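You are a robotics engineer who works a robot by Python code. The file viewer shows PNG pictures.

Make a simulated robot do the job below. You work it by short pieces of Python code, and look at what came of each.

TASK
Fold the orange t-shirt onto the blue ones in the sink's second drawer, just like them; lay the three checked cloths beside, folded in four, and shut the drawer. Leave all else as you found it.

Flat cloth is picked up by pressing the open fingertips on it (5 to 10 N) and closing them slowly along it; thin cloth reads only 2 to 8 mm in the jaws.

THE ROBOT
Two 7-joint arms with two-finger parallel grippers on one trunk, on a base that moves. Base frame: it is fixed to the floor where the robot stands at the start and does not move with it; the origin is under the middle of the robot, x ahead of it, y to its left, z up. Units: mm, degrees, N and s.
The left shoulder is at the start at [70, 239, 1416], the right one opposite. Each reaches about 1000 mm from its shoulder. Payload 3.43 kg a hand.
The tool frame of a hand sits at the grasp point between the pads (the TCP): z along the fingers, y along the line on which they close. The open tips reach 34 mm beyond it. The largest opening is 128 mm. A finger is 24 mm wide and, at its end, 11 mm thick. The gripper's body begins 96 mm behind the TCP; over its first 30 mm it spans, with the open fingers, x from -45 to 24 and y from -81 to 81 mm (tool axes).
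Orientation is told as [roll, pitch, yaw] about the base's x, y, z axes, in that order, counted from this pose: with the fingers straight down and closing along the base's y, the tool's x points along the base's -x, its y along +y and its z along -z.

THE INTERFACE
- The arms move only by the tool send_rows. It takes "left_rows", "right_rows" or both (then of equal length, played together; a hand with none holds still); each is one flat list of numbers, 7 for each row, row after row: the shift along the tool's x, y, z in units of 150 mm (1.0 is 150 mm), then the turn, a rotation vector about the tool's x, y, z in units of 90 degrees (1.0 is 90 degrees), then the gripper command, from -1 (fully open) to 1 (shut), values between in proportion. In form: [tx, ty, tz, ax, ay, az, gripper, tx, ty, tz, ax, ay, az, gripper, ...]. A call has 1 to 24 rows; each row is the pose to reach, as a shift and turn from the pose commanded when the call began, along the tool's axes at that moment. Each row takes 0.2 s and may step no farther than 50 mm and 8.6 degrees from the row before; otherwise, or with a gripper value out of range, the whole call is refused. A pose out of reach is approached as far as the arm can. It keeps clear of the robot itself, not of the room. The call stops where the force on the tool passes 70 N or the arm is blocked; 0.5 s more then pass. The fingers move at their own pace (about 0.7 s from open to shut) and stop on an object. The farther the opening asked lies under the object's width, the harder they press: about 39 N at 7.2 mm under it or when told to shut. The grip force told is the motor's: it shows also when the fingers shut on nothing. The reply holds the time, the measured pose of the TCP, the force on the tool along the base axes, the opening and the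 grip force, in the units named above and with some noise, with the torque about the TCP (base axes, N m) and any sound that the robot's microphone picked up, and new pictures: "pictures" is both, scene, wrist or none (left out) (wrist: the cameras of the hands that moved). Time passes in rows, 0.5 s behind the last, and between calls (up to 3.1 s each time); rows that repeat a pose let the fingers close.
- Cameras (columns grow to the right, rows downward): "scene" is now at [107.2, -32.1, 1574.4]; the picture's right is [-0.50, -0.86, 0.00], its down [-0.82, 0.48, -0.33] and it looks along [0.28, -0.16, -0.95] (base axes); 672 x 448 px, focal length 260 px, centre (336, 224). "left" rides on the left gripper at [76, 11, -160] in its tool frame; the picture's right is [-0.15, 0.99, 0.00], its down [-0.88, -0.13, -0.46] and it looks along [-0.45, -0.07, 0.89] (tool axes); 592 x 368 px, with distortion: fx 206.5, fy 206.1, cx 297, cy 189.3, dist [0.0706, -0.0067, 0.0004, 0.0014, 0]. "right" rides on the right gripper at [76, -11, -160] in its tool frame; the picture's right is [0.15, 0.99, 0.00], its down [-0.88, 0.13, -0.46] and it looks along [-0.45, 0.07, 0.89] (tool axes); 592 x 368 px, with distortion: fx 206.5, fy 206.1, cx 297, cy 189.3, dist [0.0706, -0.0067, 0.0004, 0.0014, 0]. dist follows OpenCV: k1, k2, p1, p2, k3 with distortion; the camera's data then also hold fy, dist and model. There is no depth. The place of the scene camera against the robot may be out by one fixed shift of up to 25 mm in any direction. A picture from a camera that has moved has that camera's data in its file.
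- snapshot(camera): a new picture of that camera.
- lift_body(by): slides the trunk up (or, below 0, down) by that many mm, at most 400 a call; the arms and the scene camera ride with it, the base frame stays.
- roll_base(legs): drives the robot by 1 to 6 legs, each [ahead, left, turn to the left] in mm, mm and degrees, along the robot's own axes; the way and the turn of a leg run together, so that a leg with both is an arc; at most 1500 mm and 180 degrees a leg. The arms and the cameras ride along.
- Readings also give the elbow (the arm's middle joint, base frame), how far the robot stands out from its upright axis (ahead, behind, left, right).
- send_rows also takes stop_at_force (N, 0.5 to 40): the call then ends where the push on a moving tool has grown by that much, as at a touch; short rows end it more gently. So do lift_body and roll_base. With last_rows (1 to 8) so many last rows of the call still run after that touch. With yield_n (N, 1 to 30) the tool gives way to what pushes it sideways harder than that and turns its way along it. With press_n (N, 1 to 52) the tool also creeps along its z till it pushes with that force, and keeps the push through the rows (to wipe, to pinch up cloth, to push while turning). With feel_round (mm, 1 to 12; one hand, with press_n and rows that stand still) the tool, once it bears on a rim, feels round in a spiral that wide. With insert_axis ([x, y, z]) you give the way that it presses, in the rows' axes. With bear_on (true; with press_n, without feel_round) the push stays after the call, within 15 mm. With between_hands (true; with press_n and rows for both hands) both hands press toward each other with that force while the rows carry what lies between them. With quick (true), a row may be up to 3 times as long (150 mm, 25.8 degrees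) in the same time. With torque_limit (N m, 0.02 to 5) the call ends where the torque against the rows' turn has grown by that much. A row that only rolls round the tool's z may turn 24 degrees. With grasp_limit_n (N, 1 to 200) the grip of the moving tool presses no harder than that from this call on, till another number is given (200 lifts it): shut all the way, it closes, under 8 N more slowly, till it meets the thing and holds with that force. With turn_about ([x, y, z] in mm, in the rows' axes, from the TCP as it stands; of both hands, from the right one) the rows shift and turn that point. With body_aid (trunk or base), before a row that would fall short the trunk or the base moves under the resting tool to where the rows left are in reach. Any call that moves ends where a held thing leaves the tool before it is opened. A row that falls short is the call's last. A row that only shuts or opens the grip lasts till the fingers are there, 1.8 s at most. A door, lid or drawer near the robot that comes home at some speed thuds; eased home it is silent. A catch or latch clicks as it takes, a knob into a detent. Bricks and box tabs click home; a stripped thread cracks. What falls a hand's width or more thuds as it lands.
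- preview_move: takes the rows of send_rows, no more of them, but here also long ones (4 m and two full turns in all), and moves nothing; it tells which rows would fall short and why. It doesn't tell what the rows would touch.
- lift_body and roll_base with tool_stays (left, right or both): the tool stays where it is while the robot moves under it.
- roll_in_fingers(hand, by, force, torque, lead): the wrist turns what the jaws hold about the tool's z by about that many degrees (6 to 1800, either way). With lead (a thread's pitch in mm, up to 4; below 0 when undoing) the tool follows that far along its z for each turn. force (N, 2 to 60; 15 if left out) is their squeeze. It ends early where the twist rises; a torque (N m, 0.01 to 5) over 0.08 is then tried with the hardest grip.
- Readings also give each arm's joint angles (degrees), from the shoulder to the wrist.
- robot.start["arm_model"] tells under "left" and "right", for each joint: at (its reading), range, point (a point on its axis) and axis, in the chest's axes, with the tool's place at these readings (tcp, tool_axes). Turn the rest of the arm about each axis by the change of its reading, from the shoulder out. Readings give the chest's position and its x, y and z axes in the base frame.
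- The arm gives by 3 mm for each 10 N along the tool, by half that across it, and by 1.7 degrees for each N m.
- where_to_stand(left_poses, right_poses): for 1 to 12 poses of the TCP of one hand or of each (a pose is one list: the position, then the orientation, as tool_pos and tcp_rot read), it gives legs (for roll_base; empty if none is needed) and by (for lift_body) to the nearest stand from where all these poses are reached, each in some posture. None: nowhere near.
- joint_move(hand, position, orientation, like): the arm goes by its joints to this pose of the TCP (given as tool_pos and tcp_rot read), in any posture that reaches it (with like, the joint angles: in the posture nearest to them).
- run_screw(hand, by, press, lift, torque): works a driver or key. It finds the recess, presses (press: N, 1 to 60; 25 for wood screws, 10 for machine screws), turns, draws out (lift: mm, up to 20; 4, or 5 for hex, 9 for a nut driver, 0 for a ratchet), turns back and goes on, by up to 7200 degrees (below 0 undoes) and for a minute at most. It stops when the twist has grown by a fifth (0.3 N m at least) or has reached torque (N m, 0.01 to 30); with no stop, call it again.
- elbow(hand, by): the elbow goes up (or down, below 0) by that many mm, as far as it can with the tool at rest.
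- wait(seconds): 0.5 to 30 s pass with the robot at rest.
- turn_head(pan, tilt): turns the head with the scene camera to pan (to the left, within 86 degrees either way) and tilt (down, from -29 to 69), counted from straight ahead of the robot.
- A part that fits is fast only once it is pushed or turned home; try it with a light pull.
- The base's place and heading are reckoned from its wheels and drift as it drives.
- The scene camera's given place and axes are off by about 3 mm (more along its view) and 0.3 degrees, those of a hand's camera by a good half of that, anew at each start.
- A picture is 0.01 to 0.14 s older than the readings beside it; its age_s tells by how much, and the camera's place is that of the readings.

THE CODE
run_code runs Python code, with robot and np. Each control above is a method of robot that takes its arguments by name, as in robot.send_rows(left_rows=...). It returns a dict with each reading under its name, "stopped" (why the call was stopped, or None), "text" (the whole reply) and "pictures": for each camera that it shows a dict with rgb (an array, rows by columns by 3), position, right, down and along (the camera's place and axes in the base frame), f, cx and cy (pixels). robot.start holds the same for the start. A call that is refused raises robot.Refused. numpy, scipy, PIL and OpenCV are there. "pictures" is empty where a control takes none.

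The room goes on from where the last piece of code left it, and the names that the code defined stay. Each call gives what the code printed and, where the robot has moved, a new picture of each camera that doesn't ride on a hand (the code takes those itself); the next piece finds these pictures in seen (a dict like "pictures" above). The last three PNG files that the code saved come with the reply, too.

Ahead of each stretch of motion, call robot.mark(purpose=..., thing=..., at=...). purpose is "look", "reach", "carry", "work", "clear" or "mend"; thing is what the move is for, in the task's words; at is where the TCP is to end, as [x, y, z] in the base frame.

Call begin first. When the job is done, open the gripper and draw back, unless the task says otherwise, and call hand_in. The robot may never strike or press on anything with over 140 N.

Request:
begin()

```text
The code runs in /workdir/runs/start0.
time_s: 0.0
left_tool_pos: [553.6, 47.1, 999.4]
left_tcp_rot: [-0.1, -0.1, 0.0]
left_wrist_force: [0.0, 0.0, 0.0]
left_wrist_torque: [0.0, 0.0, 0.0]
left_grip_width: 127.8
left_grasp_force: 0.1
left_joint angles: [53.6, 19.2, -67.7, 99.9, 56.8, -102.6, 70.1]
left_elbow: [411.0, 351.0, 1180.0]
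right_tool_pos: [264.0, -247.4, 858.6]
right_tcp_rot: [0.1, 0.0, -0.1]
right_wrist_force: [0.0, 0.0, 0.0]
right_wrist_torque: [0.0, 0.0, 0.0]
right_grip_width: 127.8
right_grasp_force: 0.0
right_joint angles: [-9.4, 40.5, -36.6, 133.3, 24.8, -98.0, 51.6]
right_elbow: [40.0, -503.0, 1078.0]
trunk travel left (down, up): [-896.0, 44.0]
robot x, y, heading: [-0.4, 0.8, 0.1]
stands out: [600.0, 300.0, 420.0, 590.0]
chest position: [3.9, -1.1, 1415.8]
chest axes: [[1.0, 0.0, -0.0027], [0.0, 1.0, 0.0008], [0.0027, -0.0008, 1.0]]
head pan, tilt: [-30.2, 70.9]
at 0 s; pictures: scene
```

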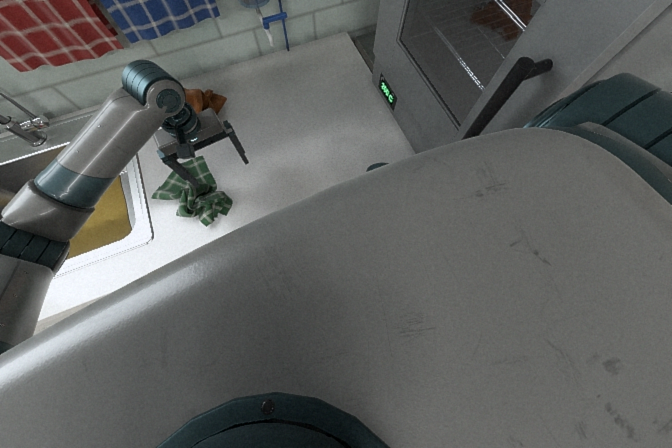

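```python
import json
from PIL import Image
def show(d,ind=0):
    for k,v in d.items():
        if isinstance(v,dict):
            print(' '*ind+str(k)); show(v,ind+2)
        elif isinstance(v,np.ndarray) and v.size>30: print(' '*ind+str(k),v.shape)
        else: print(' '*ind+str(k),v)
show(robot.start)
print([m for m in dir(robot) if not m.startswith('_')])
l=robot.snapshot(camera='left'); r=robot.snapshot(camera='right')
show(l)
Image.fromarray(l['pictures']['left']['rgb']).resize((1184,736),Image.LANCZOS).save('l.png')
Image.fromarray(r['pictures']['right']['rgb']).resize((1184,736),Image.LANCZOS).save('r.png')
```

```text
stopped None
text time_s: 0.0
left_tool_pos: [553.6, 47.1, 999.4]
left_tcp_rot: [-0.1, -0.1, 0.0]
left_wrist_force: [0.0, 0.0, 0.0]
left_wrist_torque: [0.0, 0.0, 0.0]
left_grip_width: 127.8
left_grasp_force: 0.1
left_joint angles: [53.6, 19.2, -67.7, 99.9, 56.8, -102.6, 70.1]
left_elbow: [411.0, 351.0, 1180.0]
right_tool_pos: [264.0, -247.4, 858.6]
right_tcp_rot: [0.1, 0.0, -0.1]
right_wrist_force: [0.0, 0.0, 0.0]
right_wrist_torque: [0.0, 0.0, 0.0]
right_grip_width: 127.8
right_grasp_force: 0.0
right_joint angles: [-9.4, 40.5, -36.6, 133.3, 24.8, -98.0, 51.6]
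right_elbow: [40.0, -503.0, 1078.0]
trunk travel left (down, up): [-896.0, 44.0]
robot x, y, heading: [-0.4, 0.8, 0.1]
stands out: [600.0, 300.0, 420.0, 590.0]
chest position: [3.9, -1.1, 1415.8]
chest axes: [[1.0, 0.0, -0.0027], [0.0, 1.0, 0.0008], [0.0027, -0.0008, 1.0]]
head pan, tilt: [-30.2, 70.9]
time_s 0.0
left_tool_pos [553.6, 47.1, 999.4]
left_tcp_rot [-0.1, -0.1, 0.0]
left_wrist_force [0.0, 0.0, 0.0]
left_wrist_torque [0.0, 0.0, 0.0]
left_grip_width 127.8
left_grasp_force 0.1
left_joint angles [53.6, 19.2, -67.7, 99.9, 56.8, -102.6, 70.1]
left_elbow [411.0, 351.0, 1180.0]
right_tool_pos [264.0, -247.4, 858.6]
right_tcp_rot [0.1, 0.0, -0.1]
right_wrist_force [0.0, 0.0, 0.0]
right_wrist_torque [0.0, 0.0, 0.0]
right_grip_width 127.8
right_grasp_force 0.0
right_joint angles [-9.4, 40.5, -36.6, 133.3, 24.8, -98.0, 51.6]
right_elbow [40.0, -503.0, 1078.0]
trunk travel left (down, up) [-896.0, 44.0]
robot x, y, heading [-0.4, 0.8, 0.1]
stands out [600.0, 300.0, 420.0, 590.0]
chest position [3.9, -1.1, 1415.8]
chest axes [[1.0, 0.0, -0.0027], [0.0, 1.0, 0.0008], [0.0027, -0.0008, 1.0]]
head pan, tilt [-30.2, 70.9]
pictures
  scene
    position [ 107.2  -32.1 1574.4]
    right [-5.030e-01 -8.643e-01  7.000e-04]
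    down [-0.8175  0.4755 -0.325 ]
    along [ 0.2806 -0.164  -0.9457]
    f 260.4
    cx 336.0
    cy 224.0
    age_s 0.028
    rgb (448, 672, 3)
  right
    position [ 187.  -258.8 1017.4]
    right [-0.1461  0.9893  0.0012]
    down [0.8804 0.1294 0.4561]
    along [ 0.4511  0.0678 -0.89  ]
    f 206.5
    cx 297.0
    cy 189.3
    fy 206.1
    dist [ 0.0706 -0.0067  0.0004  0.0014  0.    ]
    model radial
    age_s 0.046
    rgb (368, 592, 3)
  left
    position [ 478.4   57.9 1158.5]
    right [ 0.1451  0.9894 -0.0011]
    down [ 0.8795 -0.1284  0.4582]
    along [ 0.4531 -0.0674 -0.8889]
    f 206.5
    cx 297.0
    cy 189.3
    fy 206.1
    dist [ 0.0706 -0.0067  0.0004  0.0014  0.    ]
    model radial
    age_s 0.038
    rgb (368, 592, 3)
arm_model
  left
    at [53.62, 19.15, -67.68, 99.94, 56.85, -102.56, 70.14]
    range [[-66.0, 170.0], [-23.0, 147.0], [-147.0, 147.0], [2.0, 144.0], [-164.0, 164.0], [-115.0, 115.0], [-172.0, 172.0]]
    point [[66.1, 164.4, 0.4], [66.1, 240.6, 0.3], [164.1, 282.7, -71.4], [407.9, 352.4, -234.7], [470.7, 259.2, -228.0], [546.4, 49.3, -177.2], [546.8, 49.1, -232.2]]
    axis [[0.0, -1.0, 0.0008], [0.5909, 0.0006, 0.8067], [-0.7621, -0.3276, 0.5585], [-0.4461, -0.3594, -0.8196], [-0.3306, 0.9172, -0.2223], [-0.9403, -0.3404, -0.0061], [-0.0074, 0.0026, 1.0]]
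    slides [False, False, False, False, False, False, False]
    tcp [548.1, 48.7, -413.1]
    tool_axes [[-1.0, -0.0006, -0.0074], [-0.0006, 1.0, -0.0026], [0.0074, -0.0026, -1.0]]
  right
    at [-9.42, 40.46, -36.62, 133.26, 24.78, -97.96, 51.59]
    range [[-66.0, 170.0], [-23.0, 147.0], [-147.0, 147.0], [2.0, 144.0], [-164.0, 164.0], [-115.0, 115.0], [-172.0, 172.0]]
    point [[66.1, -162.2, 0.7], [66.1, -238.3, 0.7], [50.4, -321.8, -95.7], [37.5, -501.7, -337.5], [117.2, -423.5, -351.5], [258.1, -246.1, -319.0], [258.4, -246.1, -374.0]]
    axis [[0.0, -1.0, 0.0008], [-0.987, 0.0001, 0.1609], [-0.1224, -0.6495, -0.7505], [0.6725, -0.6104, 0.4185], [0.6154, 0.7753, 0.1418], [0.7829, -0.6222, 0.0039], [0.0051, 0.0001, -1.0]]
    slides [False, False, False, False, False, False, False]
    tcp [259.3, -246.0, -555.0]
    tool_axes [[-1.0, 0.001, -0.0051], [0.001, 1.0, 0.0001], [0.0051, 0.0001, -1.0]]
['Refused', 'start']
stopped None
text taken
taken 
pictures
  left
    position [ 478.4   57.9 1158.5]
    right [ 0.1451  0.9894 -0.0011]
    down [ 0.8795 -0.1284  0.4582]
    along [ 0.4531 -0.0674 -0.8889]
    f 206.5
    cx 297.0
    cy 189.3
    fy 206.1
    dist [ 0.0706 -0.0067  0.0004  0.0014  0.    ]
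    model radial
    age_s 0.038
    rgb (368, 592, 3)
at 0 s; pictures: l.png, r.png
```

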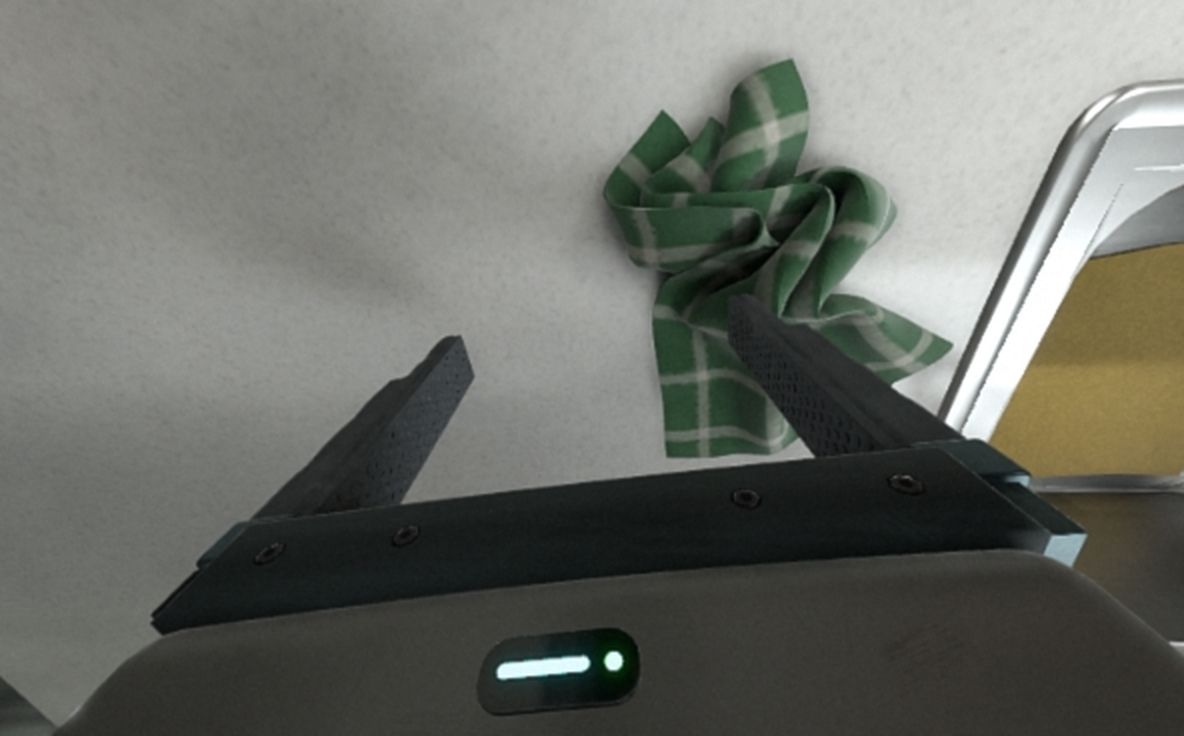

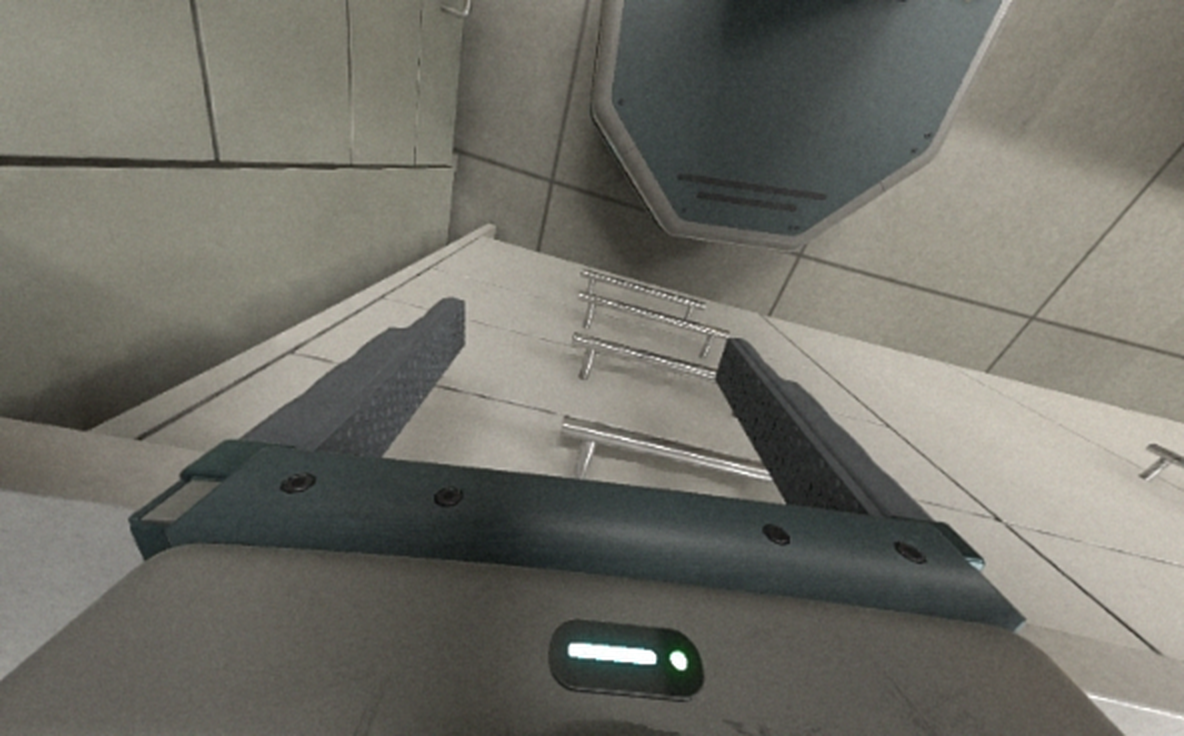

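```python
import cv2, pickle
from scipy.spatial.transform import Rotation as Rot
P={}
def save(pic,name,s=2,crop=None):
    im=Image.fromarray(pic['rgb'])
    if crop: im=im.crop(crop)
    im.resize((int(im.width*s),int(im.height*s)),Image.LANCZOS).save(name+'.png')
robot.mark(purpose='look',thing='counter, t-shirt and checked cloths',at=[553.6,47.1,999.4])
r=robot.turn_head(pan=0,tilt=35); P['a0']=r['pictures']['scene']; save(P['a0'],'a0')
print(r['text'])
r=robot.turn_head(pan=55,tilt=35); P['a1']=r['pictures']['scene']; save(P['a1'],'a1')
```

```text
time_s: 1.4
left_tool_pos: [553.8, 46.7, 999.5]
left_tcp_rot: [0.0, -0.1, 0.0]
left_wrist_force: [0.0, 0.0, 0.0]
left_wrist_torque: [-0.01, 0.0, 0.0]
left_grip_width: 127.8
left_grasp_force: 0.0
left_joint angles: [53.7, 19.1, -67.7, 99.8, 56.9, -102.6, 70.1]
left_elbow: [411.0, 351.0, 1180.0]
right_tool_pos: [264.0, -247.6, 858.8]
right_tcp_rot: [0.1, 0.1, -0.1]
right_wrist_force: [0.0, -0.1, -0.1]
right_wrist_torque: [0.01, 0.01, 0.0]
right_grip_width: 127.8
right_grasp_force: 0.0
right_joint angles: [-9.4, 40.5, -36.6, 133.3, 24.9, -98.0, 51.6]
right_elbow: [41.0, -503.0, 1078.0]
trunk travel left (down, up): [-896.0, 44.0]
robot x, y, heading: [-0.4, 0.8, 0.1]
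stands out: [600.0, 300.0, 420.0, 590.0]
chest position: [3.9, -1.1, 1415.8]
chest axes: [[1.0, 0.0, -0.0027], [0.0, 1.0, 0.0008], [0.0027, -0.0008, 1.0]]
head pan, tilt: [-0.1, 35.0]
at 3 s; pictures: scene, a0.png, a1.png
```

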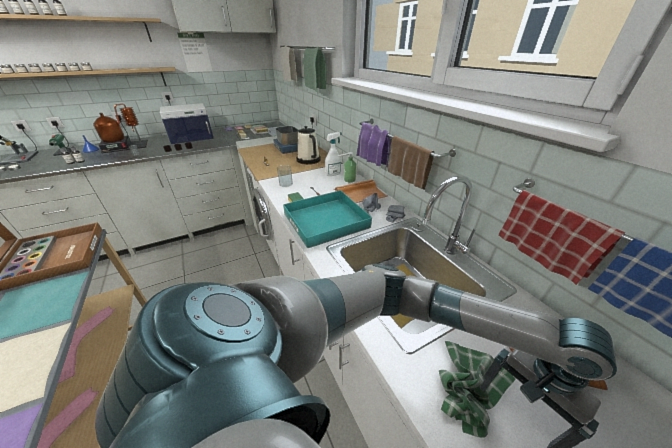

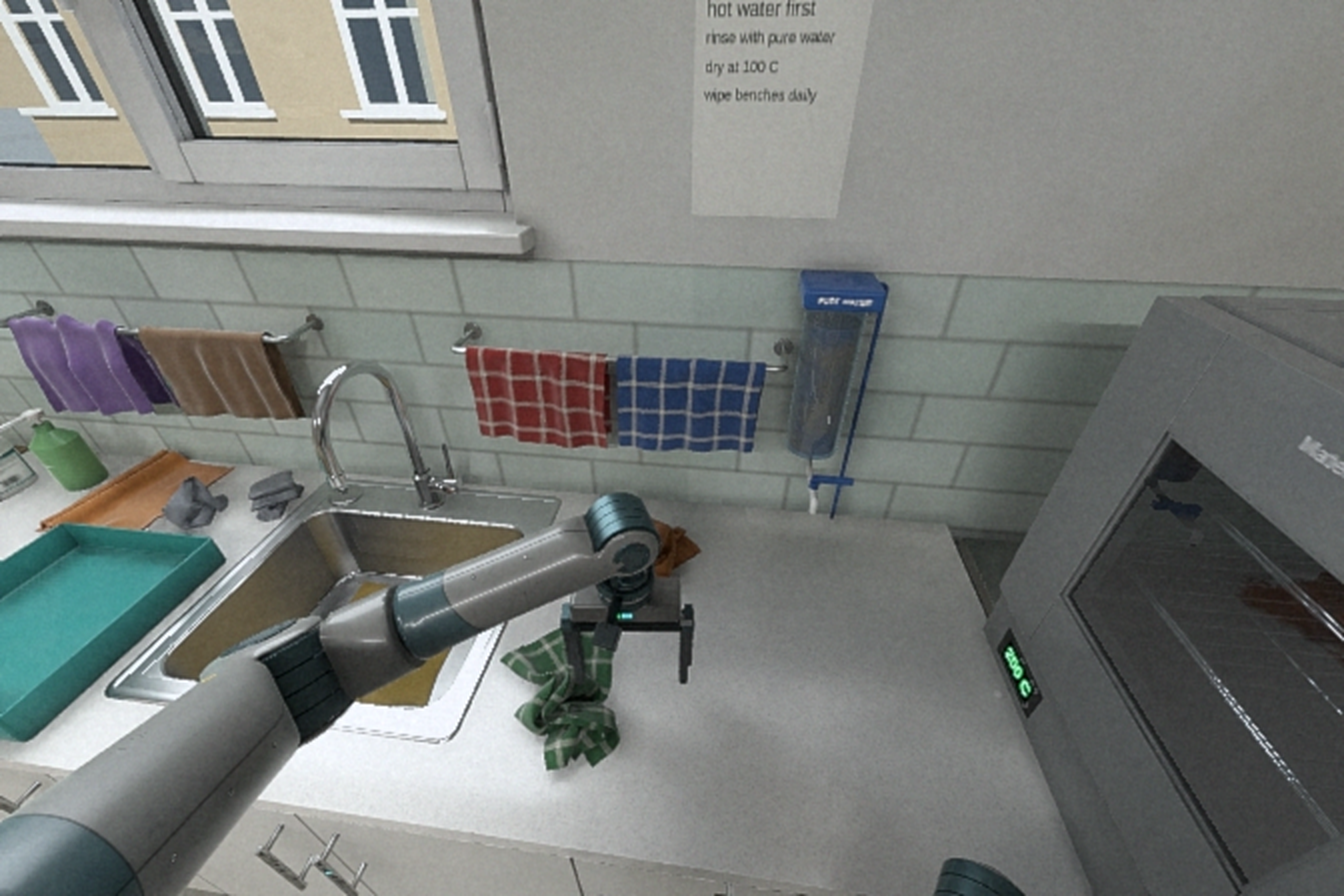

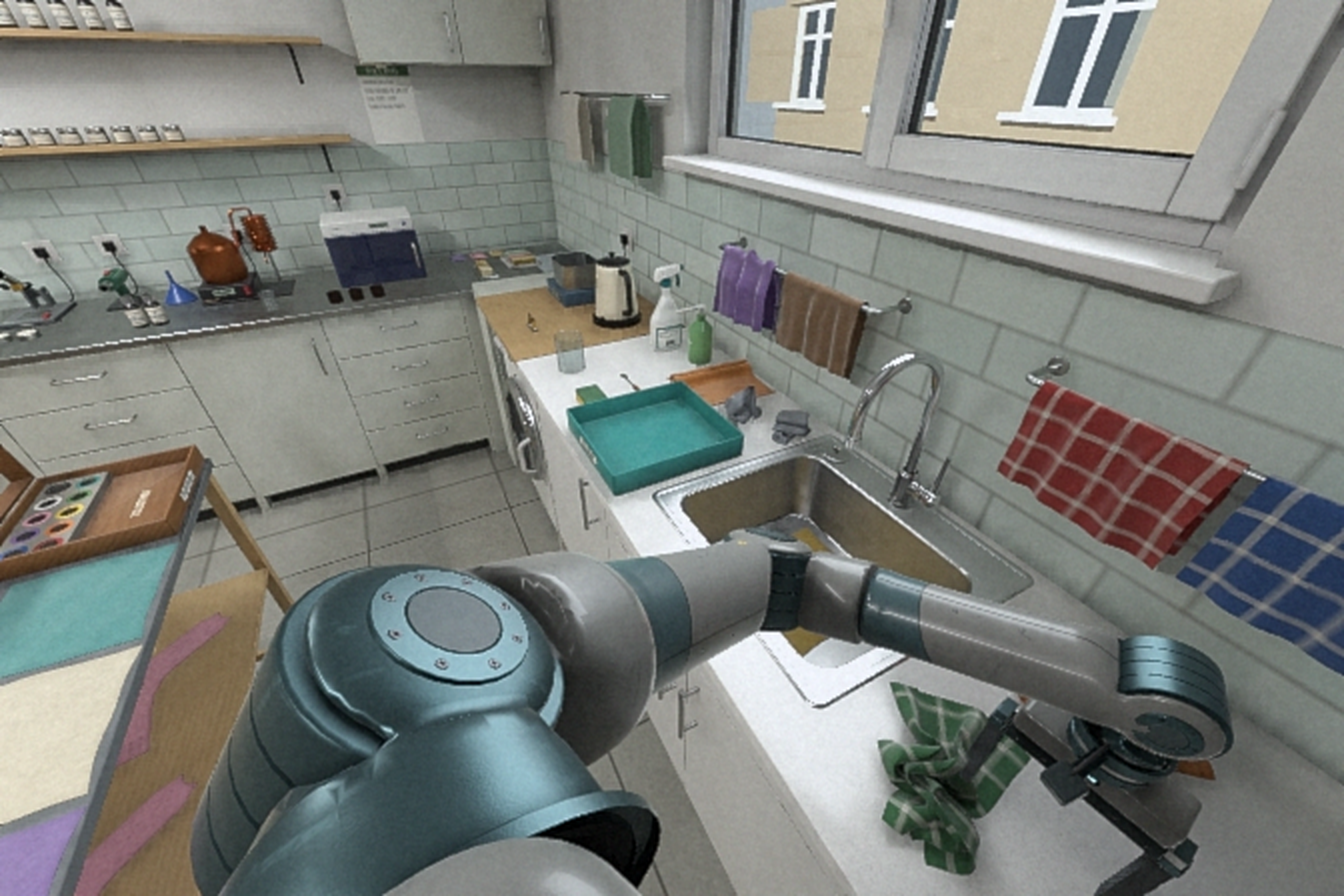

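```python
save(P['a0'],'z0',6,(0,200,170,300))
save(P['a0'],'z1',8,(290,230,390,330))
r=robot.turn_head(pan=-65,tilt=35); P['a2']=r['pictures']['scene']; save(P['a2'],'a2')
for k in ['a0','a1','a2']: print({a:b for a,b in P[k].items() if a!='rgb'})
```

```text
{'position': array([ 1.6300e+02, -1.5000e+00,  1.6293e+03]), 'right': array([-1.7e-03, -1.0e+00, -8.0e-04]), 'down': array([-0.5753,  0.0016, -0.8179]), 'along': array([ 0.8179, -0.0009, -0.5753]), 'f': 260.4, 'cx': 336.0, 'cy': 224.0, 'age_s': 0.049}
{'position': array([ 116.7,   87.7, 1629.5]), 'right': array([ 0.8191, -0.5736, -0.0027]), 'down': array([-0.3309, -0.4687, -0.819 ]), 'along': array([ 0.4685,  0.6718, -0.5738]), 'f': 260.4, 'cx': 336.0, 'cy': 224.0, 'age_s': 0.024}
{'position': array([ 100.4,  -99.7, 1629.4]), 'right': array([-0.906 , -0.4233,  0.0021]), 'down': array([-0.2448,  0.5197, -0.8185]), 'along': array([ 0.3454, -0.7421, -0.5745]), 'f': 260.4, 'cx': 336.0, 'cy': 224.0, 'age_s': 0.026}
at 5 s; pictures: scene, z0.png, z1.png, a2.png
```

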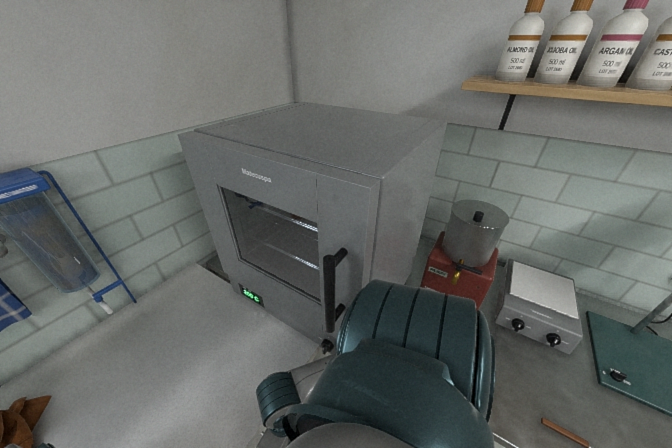

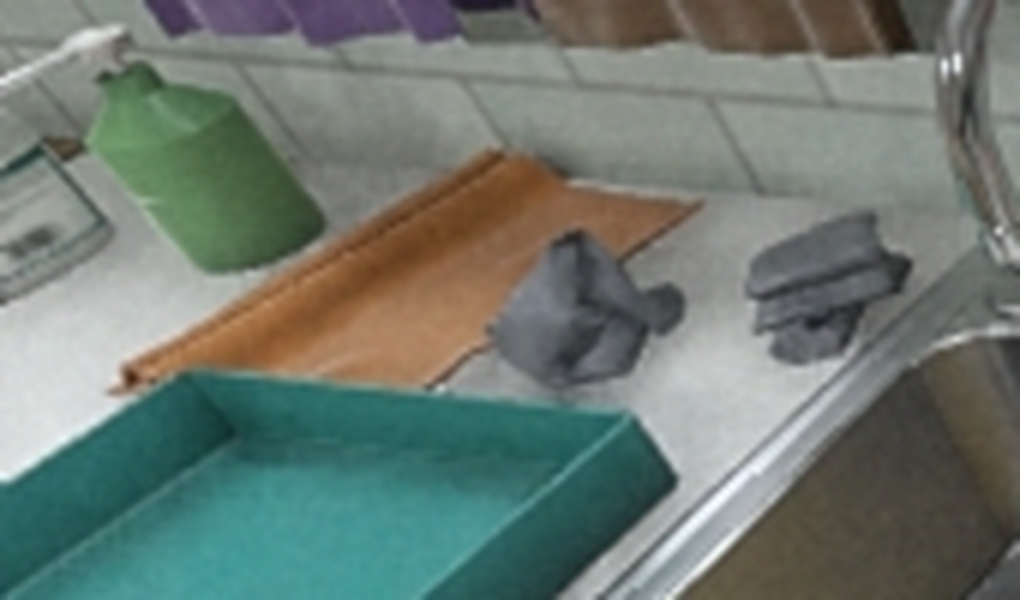

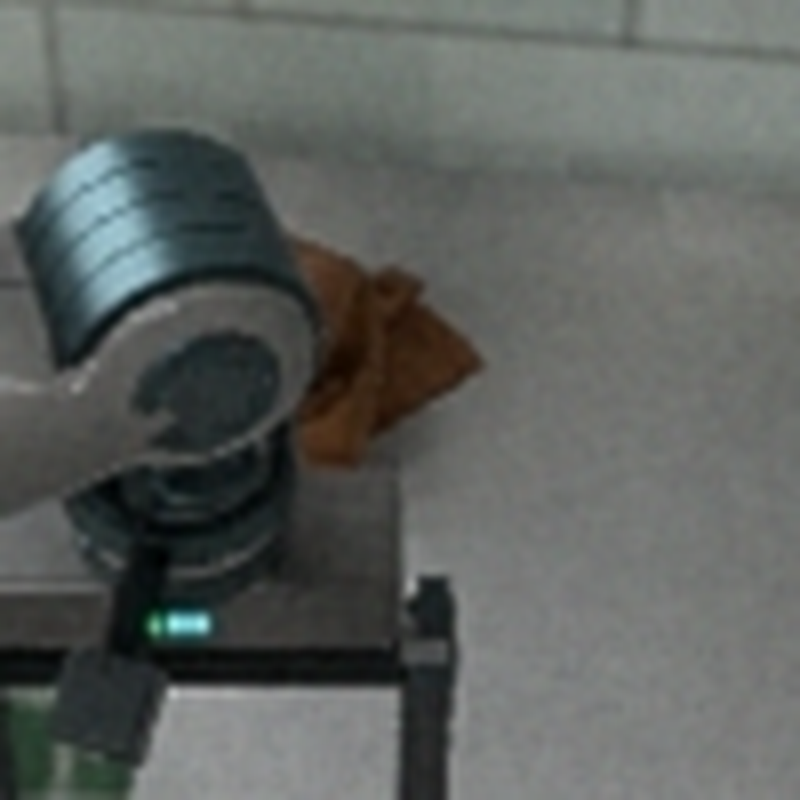

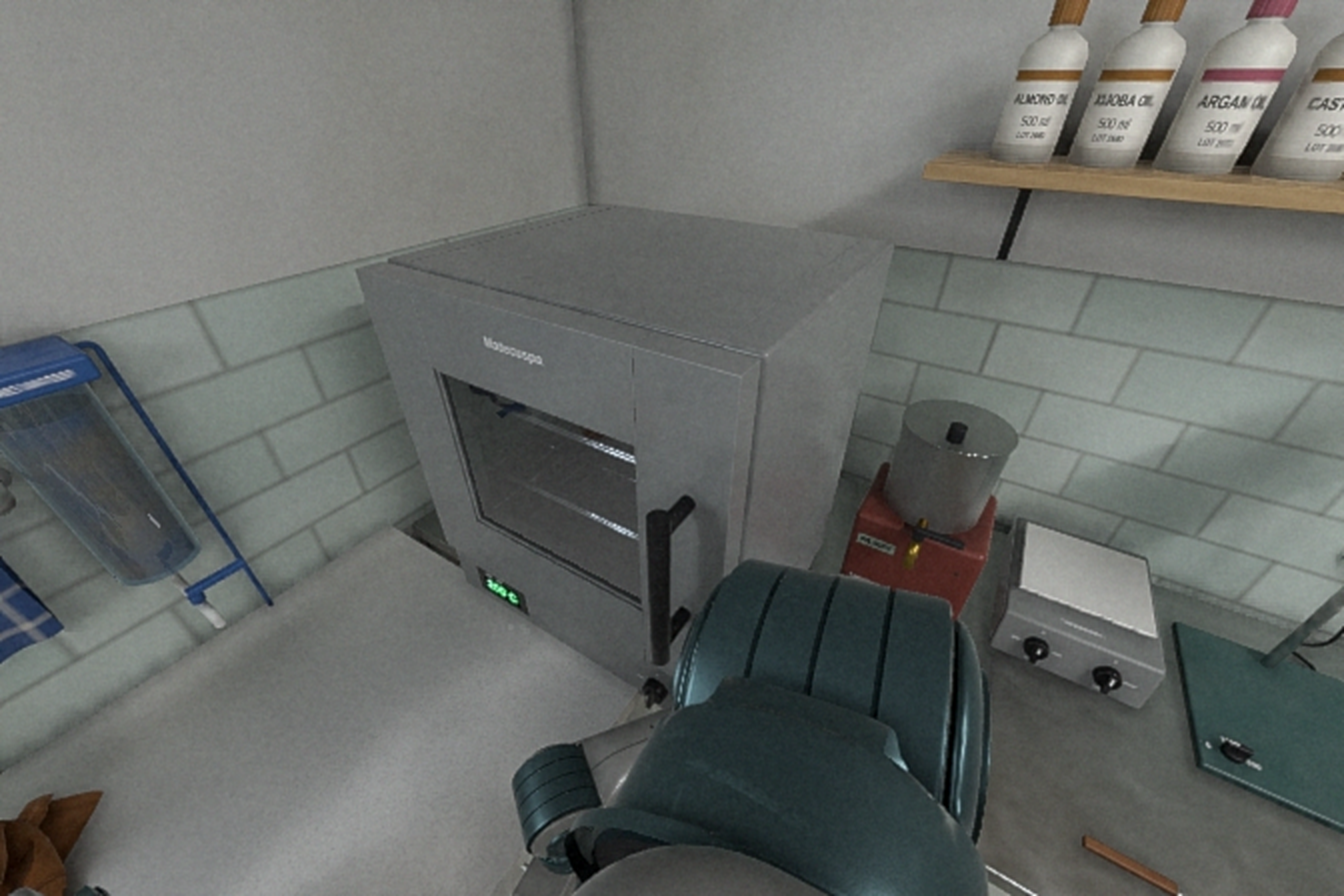

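```python
def ray(p,u,v):
    if 'dist' in p and p.get('dist') is not None:
        K=np.array([[p['f'],0,p['cx']],[0,p.get('fy',p['f']),p['cy']],[0,0,1]])
        x,y=cv2.undistortPoints(np.array([[[u,v]]],float),K,np.array(p['dist'],float))[0,0]
    else:
        x=(u-p['cx'])/p['f']; y=(v-p['cy'])/p['f']
    d=np.array(p['along'])+x*np.array(p['right'])+y*np.array(p['down'])
    return np.array(p['position'],float),d/np.linalg.norm(d)
def onpl(p,u,v,val,ax=2):
    o,d=ray(p,u,v); return o+d*(val-o[ax])/d[ax]
def proj(p,X):
    X=np.asarray(X,float); D=X-np.array(p['position'])
    z=D@np.array(p['along']); x=D@np.array(p['right'])/z; y=D@np.array(p['down'])/z
    if 'dist' in p and p.get('dist') is not None:
        k1,k2,p1,p2,k3=p['dist']; r2=x*x+y*y; f=1+k1*r2+k2*r2*r2+k3*r2**3
        x,y=x*f+2*p1*x*y+p2*(r2+2*x*x),y*f+p1*(r2+2*y*y)+2*p2*x*y
        bad=(r2>5)|(z<=0)
    else: bad=z<=0
    u=p['cx']+p['f']*x; v=p['cy']+p.get('fy',p['f'])*y
    return np.stack([np.where(bad,-1e4,u),np.where(bad,-1e4,v)],-1)
def tri(*obs):
    A=np.zeros((3,3)); b=np.zeros(3)
    for p,u,v in obs:
        o,d=ray(p,u,v); M=np.eye(3)-np.outer(d,d); A+=M; b+=M@o
    X=np.linalg.solve(A,b)
    return X.round(1),[np.round(proj(p,X)-[u,v],1) for p,u,v in obs]
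def ortho(p,z,x0,x1,y0,y1,s=1.5,name=None,grid=50,gain=1.0,pts=None):
    # top view: up = +x, left = +y
    xs=np.arange(x1,x0,-1/s); ys=np.arange(y1,y0,-1/s)
    Y,X=np.meshgrid(ys,xs); uv=proj(p,np.stack([X,Y,np.full_like(X,z)],-1)).astype(np.float32)
    im=cv2.remap(p['rgb'],uv[...,0],uv[...,1],cv2.INTER_CUBIC)
    im=np.clip(im.astype(float)*gain,0,255).astype(np.uint8)
    if grid:
        ov=im.copy()
        for x in range(int(np.ceil(x0/grid)*grid),int(x1),grid):
            r_=int(round((x1-x)*s)); cv2.line(ov,(0,r_),(im.shape[1],r_),(255,255,0),1)
        for y in range(int(np.ceil(y0/grid)*grid),int(y1),grid):
            c=int(round((y1-y)*s)); cv2.line(ov,(c,0),(c,im.shape[0]),(255,255,0),1)
        im=cv2.addWeighted(ov,0.3,im,0.7,0)
        for x in range(int(np.ceil(x0/grid)*grid),int(x1),grid):
            cv2.putText(im,str(x),(2,int((x1-x)*s)-2),0,0.42,(255,0,255),1)
        for y in range(int(np.ceil(y0/grid)*grid),int(y1),grid):
            cv2.putText(im,str(y),(int((y1-y)*s)+2,12),0,0.42,(255,0,255),1)
    if pts is not None:
        for q in pts: cv2.circle(im,(int((y1-q[1])*s),int((x1-q[0])*s)),4,(0,255,255),1)
    if name: Image.fromarray(im).save(name+'.png')
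    return im
P['l0']=l['pictures']['left']; P['r0']=robot.snapshot(camera='right')['pictures']['right']; P['s0']=robot.start['pictures']['scene']
print(tri((P['l0'],952/2,345/2),(P['a0'],501/2,658/2),(P['a1'],891/2,683/2),(P['s0'],151.5,197)))
print(tri((P['l0'],793/2,59/2),(P['a0'],548/2,770/2),(P['s0'],206,226)))
print(tri((P['a0'],946/2,524/2),(P['a2'],392/2,526/2),(P['s0'],347,32)))
print(tri((P['a0'],700/2,545/2),(P['a2'],102/2,791/2),(P['s0'],227,98)))
print('rail L',tri((P['a0'],468/2,347/2),(P['a1'],1046/2,381/2)))
print('red R',tri((P['a0'],606/2,355/2),(P['a1'],1249/2,464/2)))
print('red BL',tri((P['a0'],481/2,433/2),(P['a1'],998/2,471/2)))
print('red BR',tri((P['a0'],607/2,445/2),(P['a1'],1153/2,569/2)))
```

```text
(array([609.1, 248.5, 932.7]), [array([3.4, 5.5]), array([0.4, 1.7]), array([ 0.8, -0.3]), array([0.6, 1.7])])
(array([456.3, 147. , 942.4]), [array([5.8, 0. ]), array([1.1, 0.3]), array([0.7, 0. ])])
(array([ 936.6, -559.4,  895.6]), [array([0.5, 0. ]), array([ 0.2, -0.1]), array([-0.7,  0.2])])
(array([902.4, -58.5, 869.1]), [array([0.1, 0.5]), array([ 0.8, -1. ]), array([-0.9, -0.2])])
rail L (array([ 962.2,  334. , 1269.6]), [array([0.1, 0.5]), array([ 0.2, -0.6])])
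red R (array([ 912.2,  100.6, 1279.5]), [array([0. , 0.2]), array([ 0.1, -0.2])])
red BL (array([ 922. ,  331.1, 1124. ]), [array([0.2, 1. ]), array([ 0.4, -1. ])])
red BR (array([ 914.9,  111.5, 1101.8]), [array([0.2, 1.2]), array([ 0.7, -1.5])])
at 5 s; pictures: none, as the robot has not moved
```

```python
R0=np.diag([-1.,1.,-1.])
def Rof(rpy): return Rot.from_euler('xyz',rpy,degrees=True).as_matrix()@R0
def rpyof(R): return Rot.from_matrix(R@R0.T).as_euler('xyz',degrees=True)
def zoom(p,c,w,name=None,s=8,pts=None,gain=1.0,h=None):
    h=h or w
    u0=int(round(c[0]-w/2)); v0=int(round(c[1]-h/2))
    M=np.array([[s,0,-u0*s+(s-1)/2*0],[0,s,-v0*s]],float)
    im=cv2.warpAffine(p['rgb'],M,(int(w*s),int(h*s)),flags=cv2.INTER_CUBIC)
    im=np.clip(im.astype(float)*gain,0,255).astype(np.uint8)
    st=10 if w<=160 else 20
    for u in range((u0//st+1)*st,u0+w,st):
        cv2.line(im,(int((u-u0)*s),0),(int((u-u0)*s),8),(255,0,255),1); cv2.putText(im,str(u),(int((u-u0)*s)-12,20),0,0.38,(255,0,255),1)
    for v in range((v0//st+1)*st,v0+h,st):
        cv2.line(im,(0,int((v-v0)*s)),(8,int((v-v0)*s)),(255,0,255),1); cv2.putText(im,str(v),(10,int((v-v0)*s)+4),0,0.38,(255,0,255),1)
    if pts is not None:
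        for q in proj(p,np.array(pts,float)): cv2.circle(im,(int((q[0]-u0)*s),int((q[1]-v0)*s)),3,(0,255,255),1)
    if name: Image.fromarray(im).save(name+'.png')
    return im
def tippts(pos,rpy,w):
    R=Rof(rpy); return [np.array(pos)+R@np.array([sx*12,sy*(w/2+d),34]) for sx in(-1,1) for sy in(-1,1) for d in (0,11)]
tp=tippts([553.7,46.9,999.4],[0,0,0],127.8)
ims=[zoom(P[k],proj(P[k],np.array([553,80,980.])),150,s=6,pts=tp) for k in ['s0','a0','a1']]
Image.fromarray(ims[0]).save('z0.png');Image.fromarray(ims[1]).save('z1.png');Image.fromarray(ims[2]).save('z2.png')
```

```text
at 5 s; pictures: z0.png, z1.png, z2.png
```

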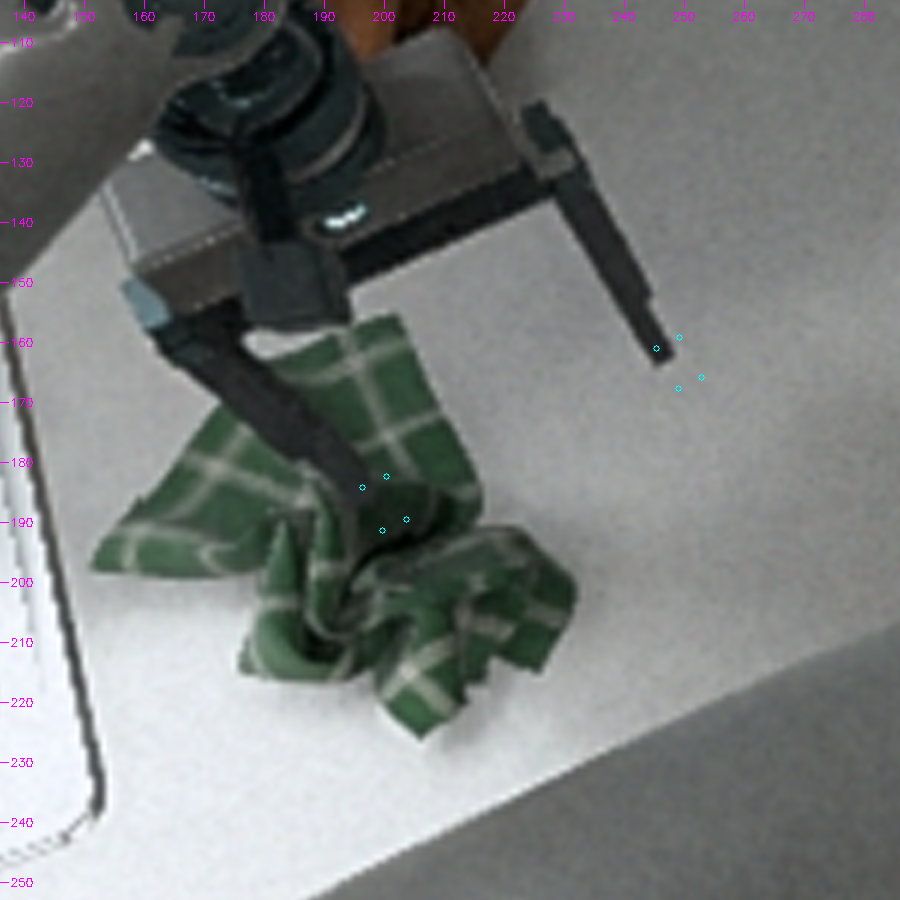

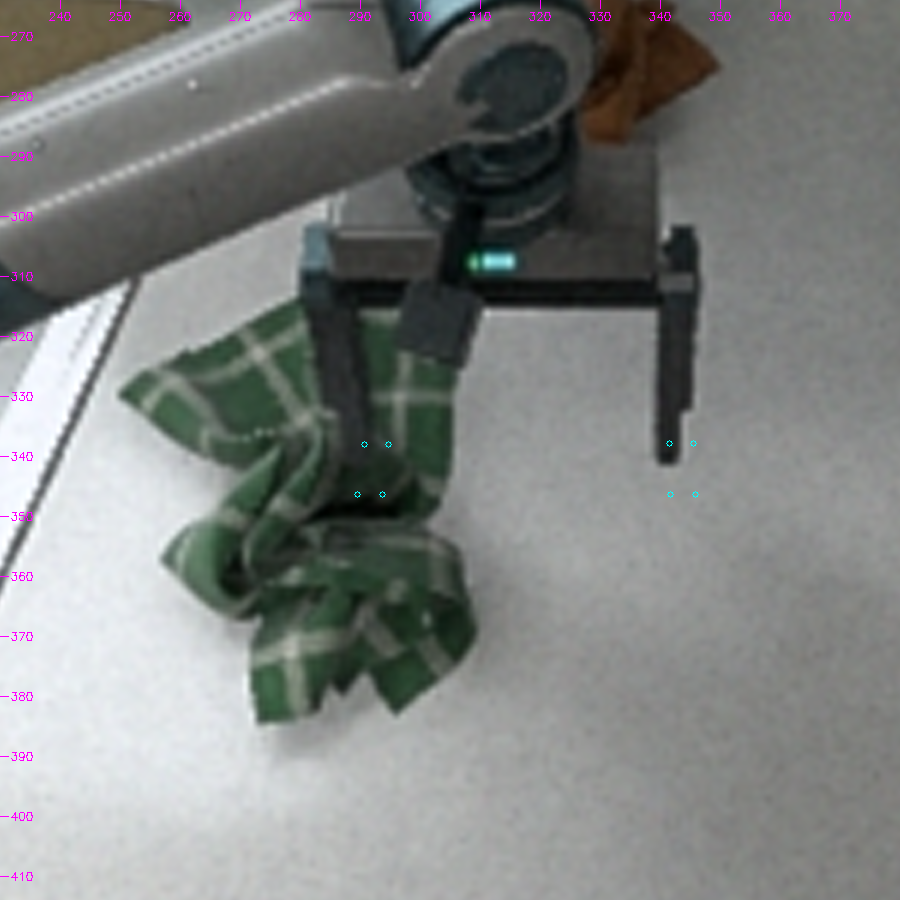

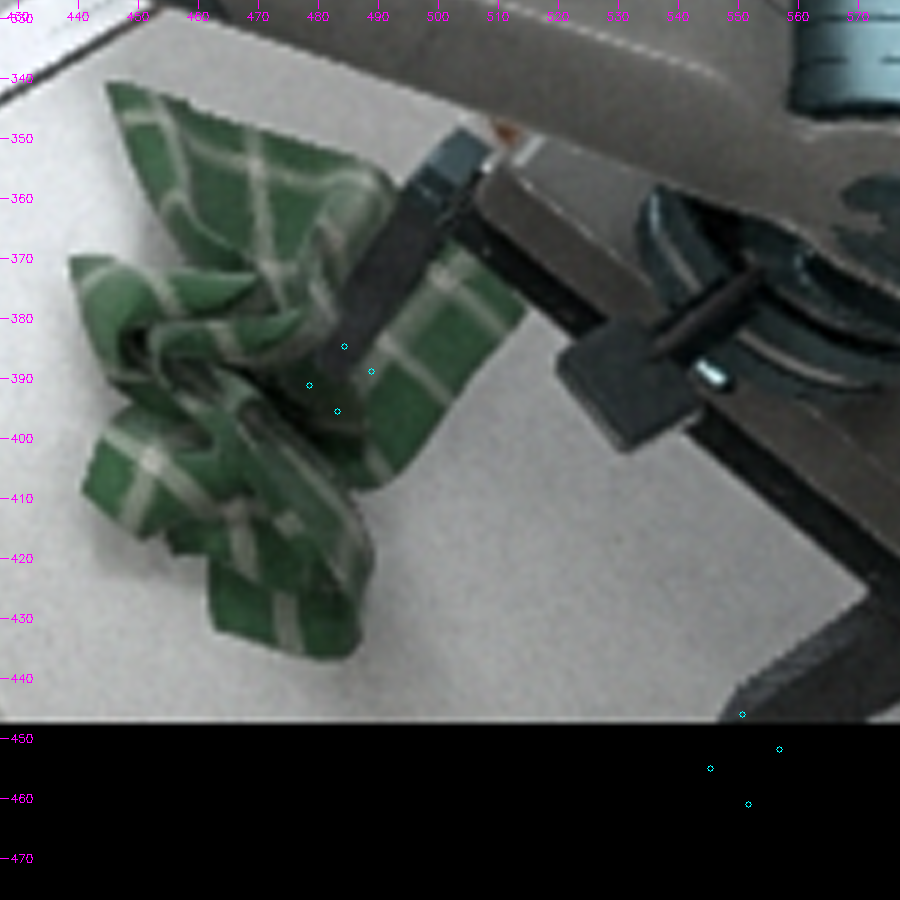

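```python
zoom(P['l0'],(350,130),280,'z0',s=4,pts=tp,h=240)
zoom(P['l0'],(520,130),140,'z1',s=4,pts=tp,h=240)
zoom(P['a0'],(200,320),160,'z2',s=6)
```

```text
at 5 s; pictures: z0.png, z1.png, z2.png
```

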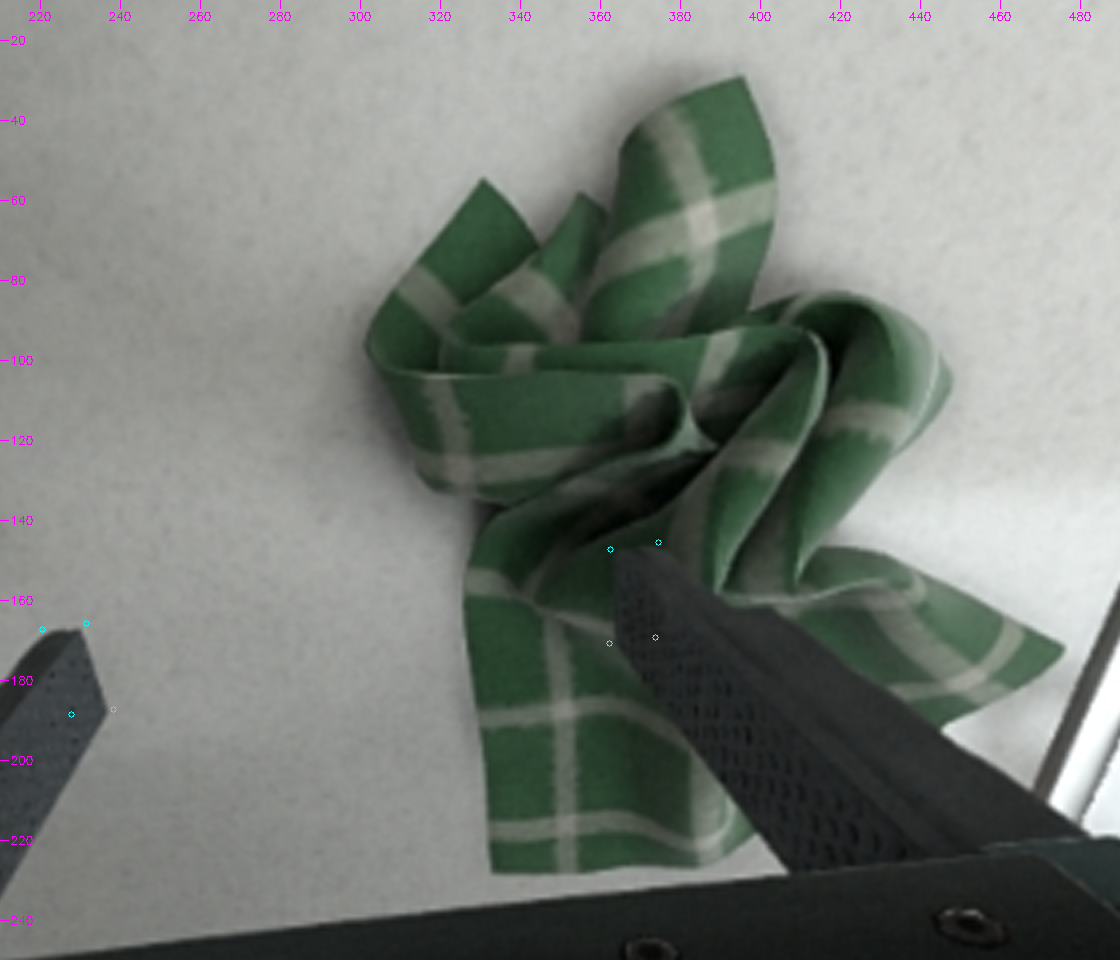

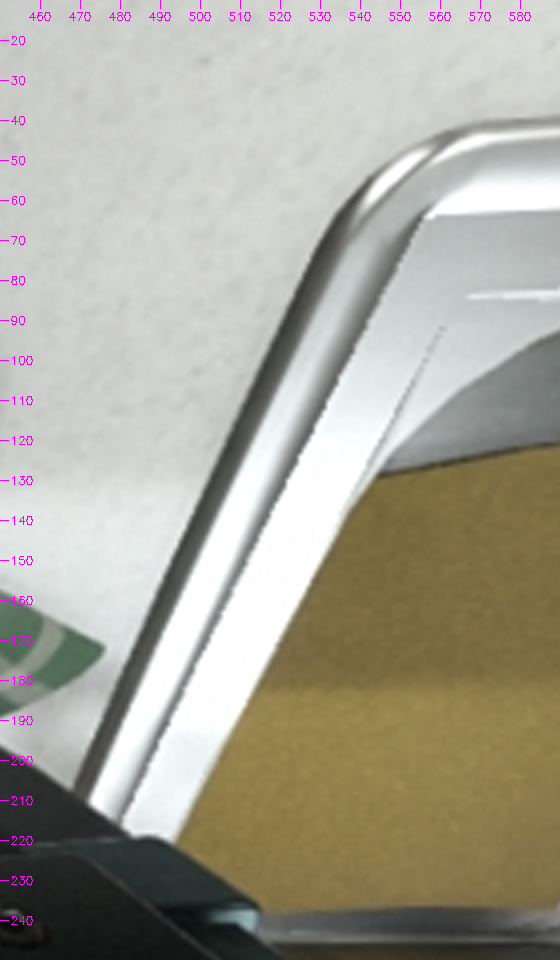

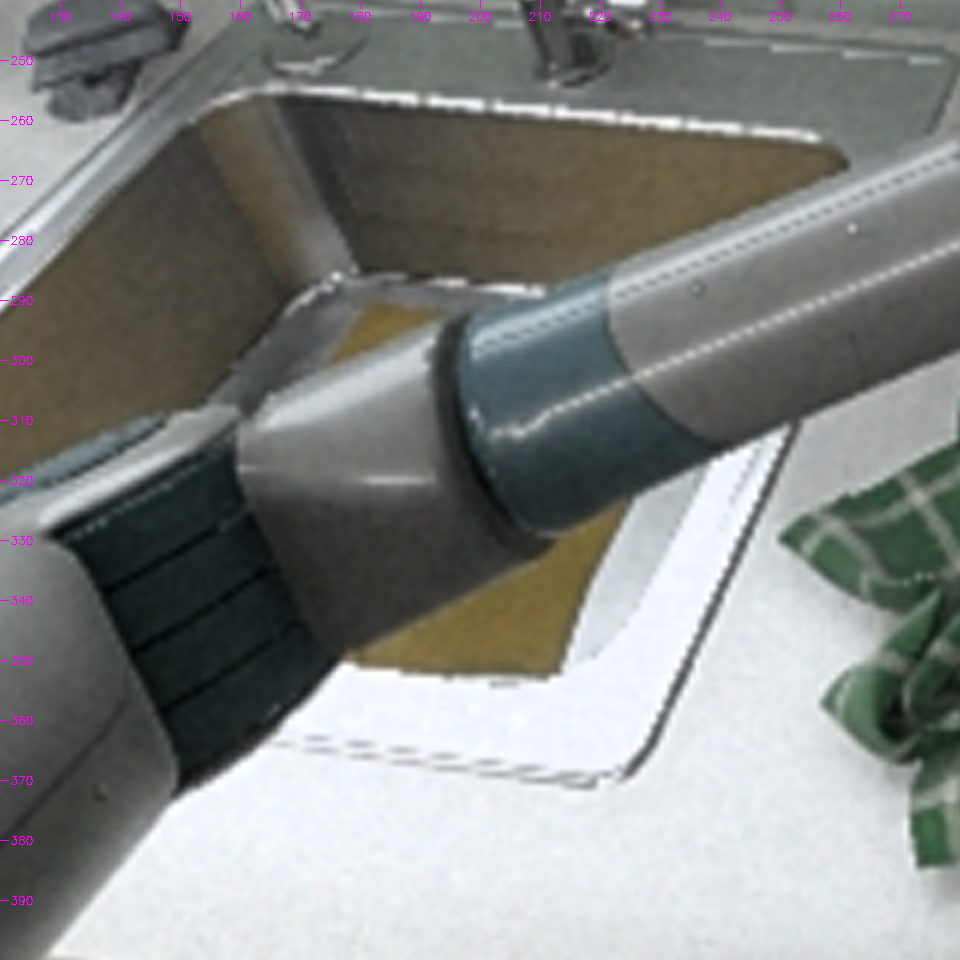

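```python
from scipy.optimize import least_squares
obs=[[('l0',476,172),('a0',250,329.7),('a1',445,341),('s0',151,197.7)],
[('l0',396,29),('a0',273,384.5),('s0',206,226),('a1',440.5,408.5)],
[('l0',331,54.5),('a0',296,383),('s0',226,215),('a1',462,432)],
[('l0',333,228),('s0',202,155.5),('a1',514.5,379)]]
fix=[([542.5,-21.5,965.6],[('a0',341.2,341.3),('s0',246.7,163.2)])]
def sh(p,d): q=dict(p); q['position']=np.array(p['position'])+d; return q
def res(x):
    d=x[:3]; o=[]
    for i,ob in enumerate(obs):
        for k,u,v in ob: o+=list(proj(P[k] if k=='l0' else sh(P[k],d),x[3+3*i:6+3*i])-[u,v])
    for X,ob in fix:
        for k,u,v in ob: o+=list(proj(sh(P[k],d),X)-[u,v])
    return np.array(o+list(d/30))
s=least_squares(res,np.r_[0,0,0,[550,150,920]*4]); print(s.x.round(1).reshape(-1,3)); print(s.fun.round(1))
```

```text
[[-11.5  -5.3  -0. ]
 [603.6 247.6 927.3]
 [453.1 149.4 923.6]
 [461.   93.9 911.6]
 [669.1  81.8 918.2]]
[-0.  -0.1  0.3  0.2  0.9 -1.1  0.2  0.8  0.   0.   0.7  0.7  0.1  1.1
  1.  -1.2  0.  -0.   0.6  0.9  0.5  1.3  1.4 -1.6 -0.1 -0.8  0.   0.5
  1.4 -1.5  0.2  0.7  0.2  1.2 -0.4 -0.2 -0. ]
at 5 s; pictures: none, as the robot has not moved
```

```python
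SH=np.array([-11.5,-5.3,0.])
def fixp(p): return sh(p,SH)
for k in ['a0','a1','a2','s0']: P[k]=fixp(P[k])
ortho(P['a0'],910,200,1100,-700,800,s=0.9,name='z0',grid=100)
ortho(P['s0'],910,200,1100,-700,800,s=0.9,name='z1',grid=100)
save(P['r0'],'z2',3,(150,60,592,300))
for uv in [(260/2,800/2),(574/2,857/2),(820/2,893/2),(5/2,757/2)]: print(onpl(P['a0'],*uv,910))
```

```text
[426.09071062 498.01249985 910.        ]
[367.98602028 104.58548038 910.        ]
[ 335.41860946 -166.93467874  910.        ]
[476.50460107 862.68101659 910.        ]
at 5 s; pictures: z0.png, z1.png, z2.png
```

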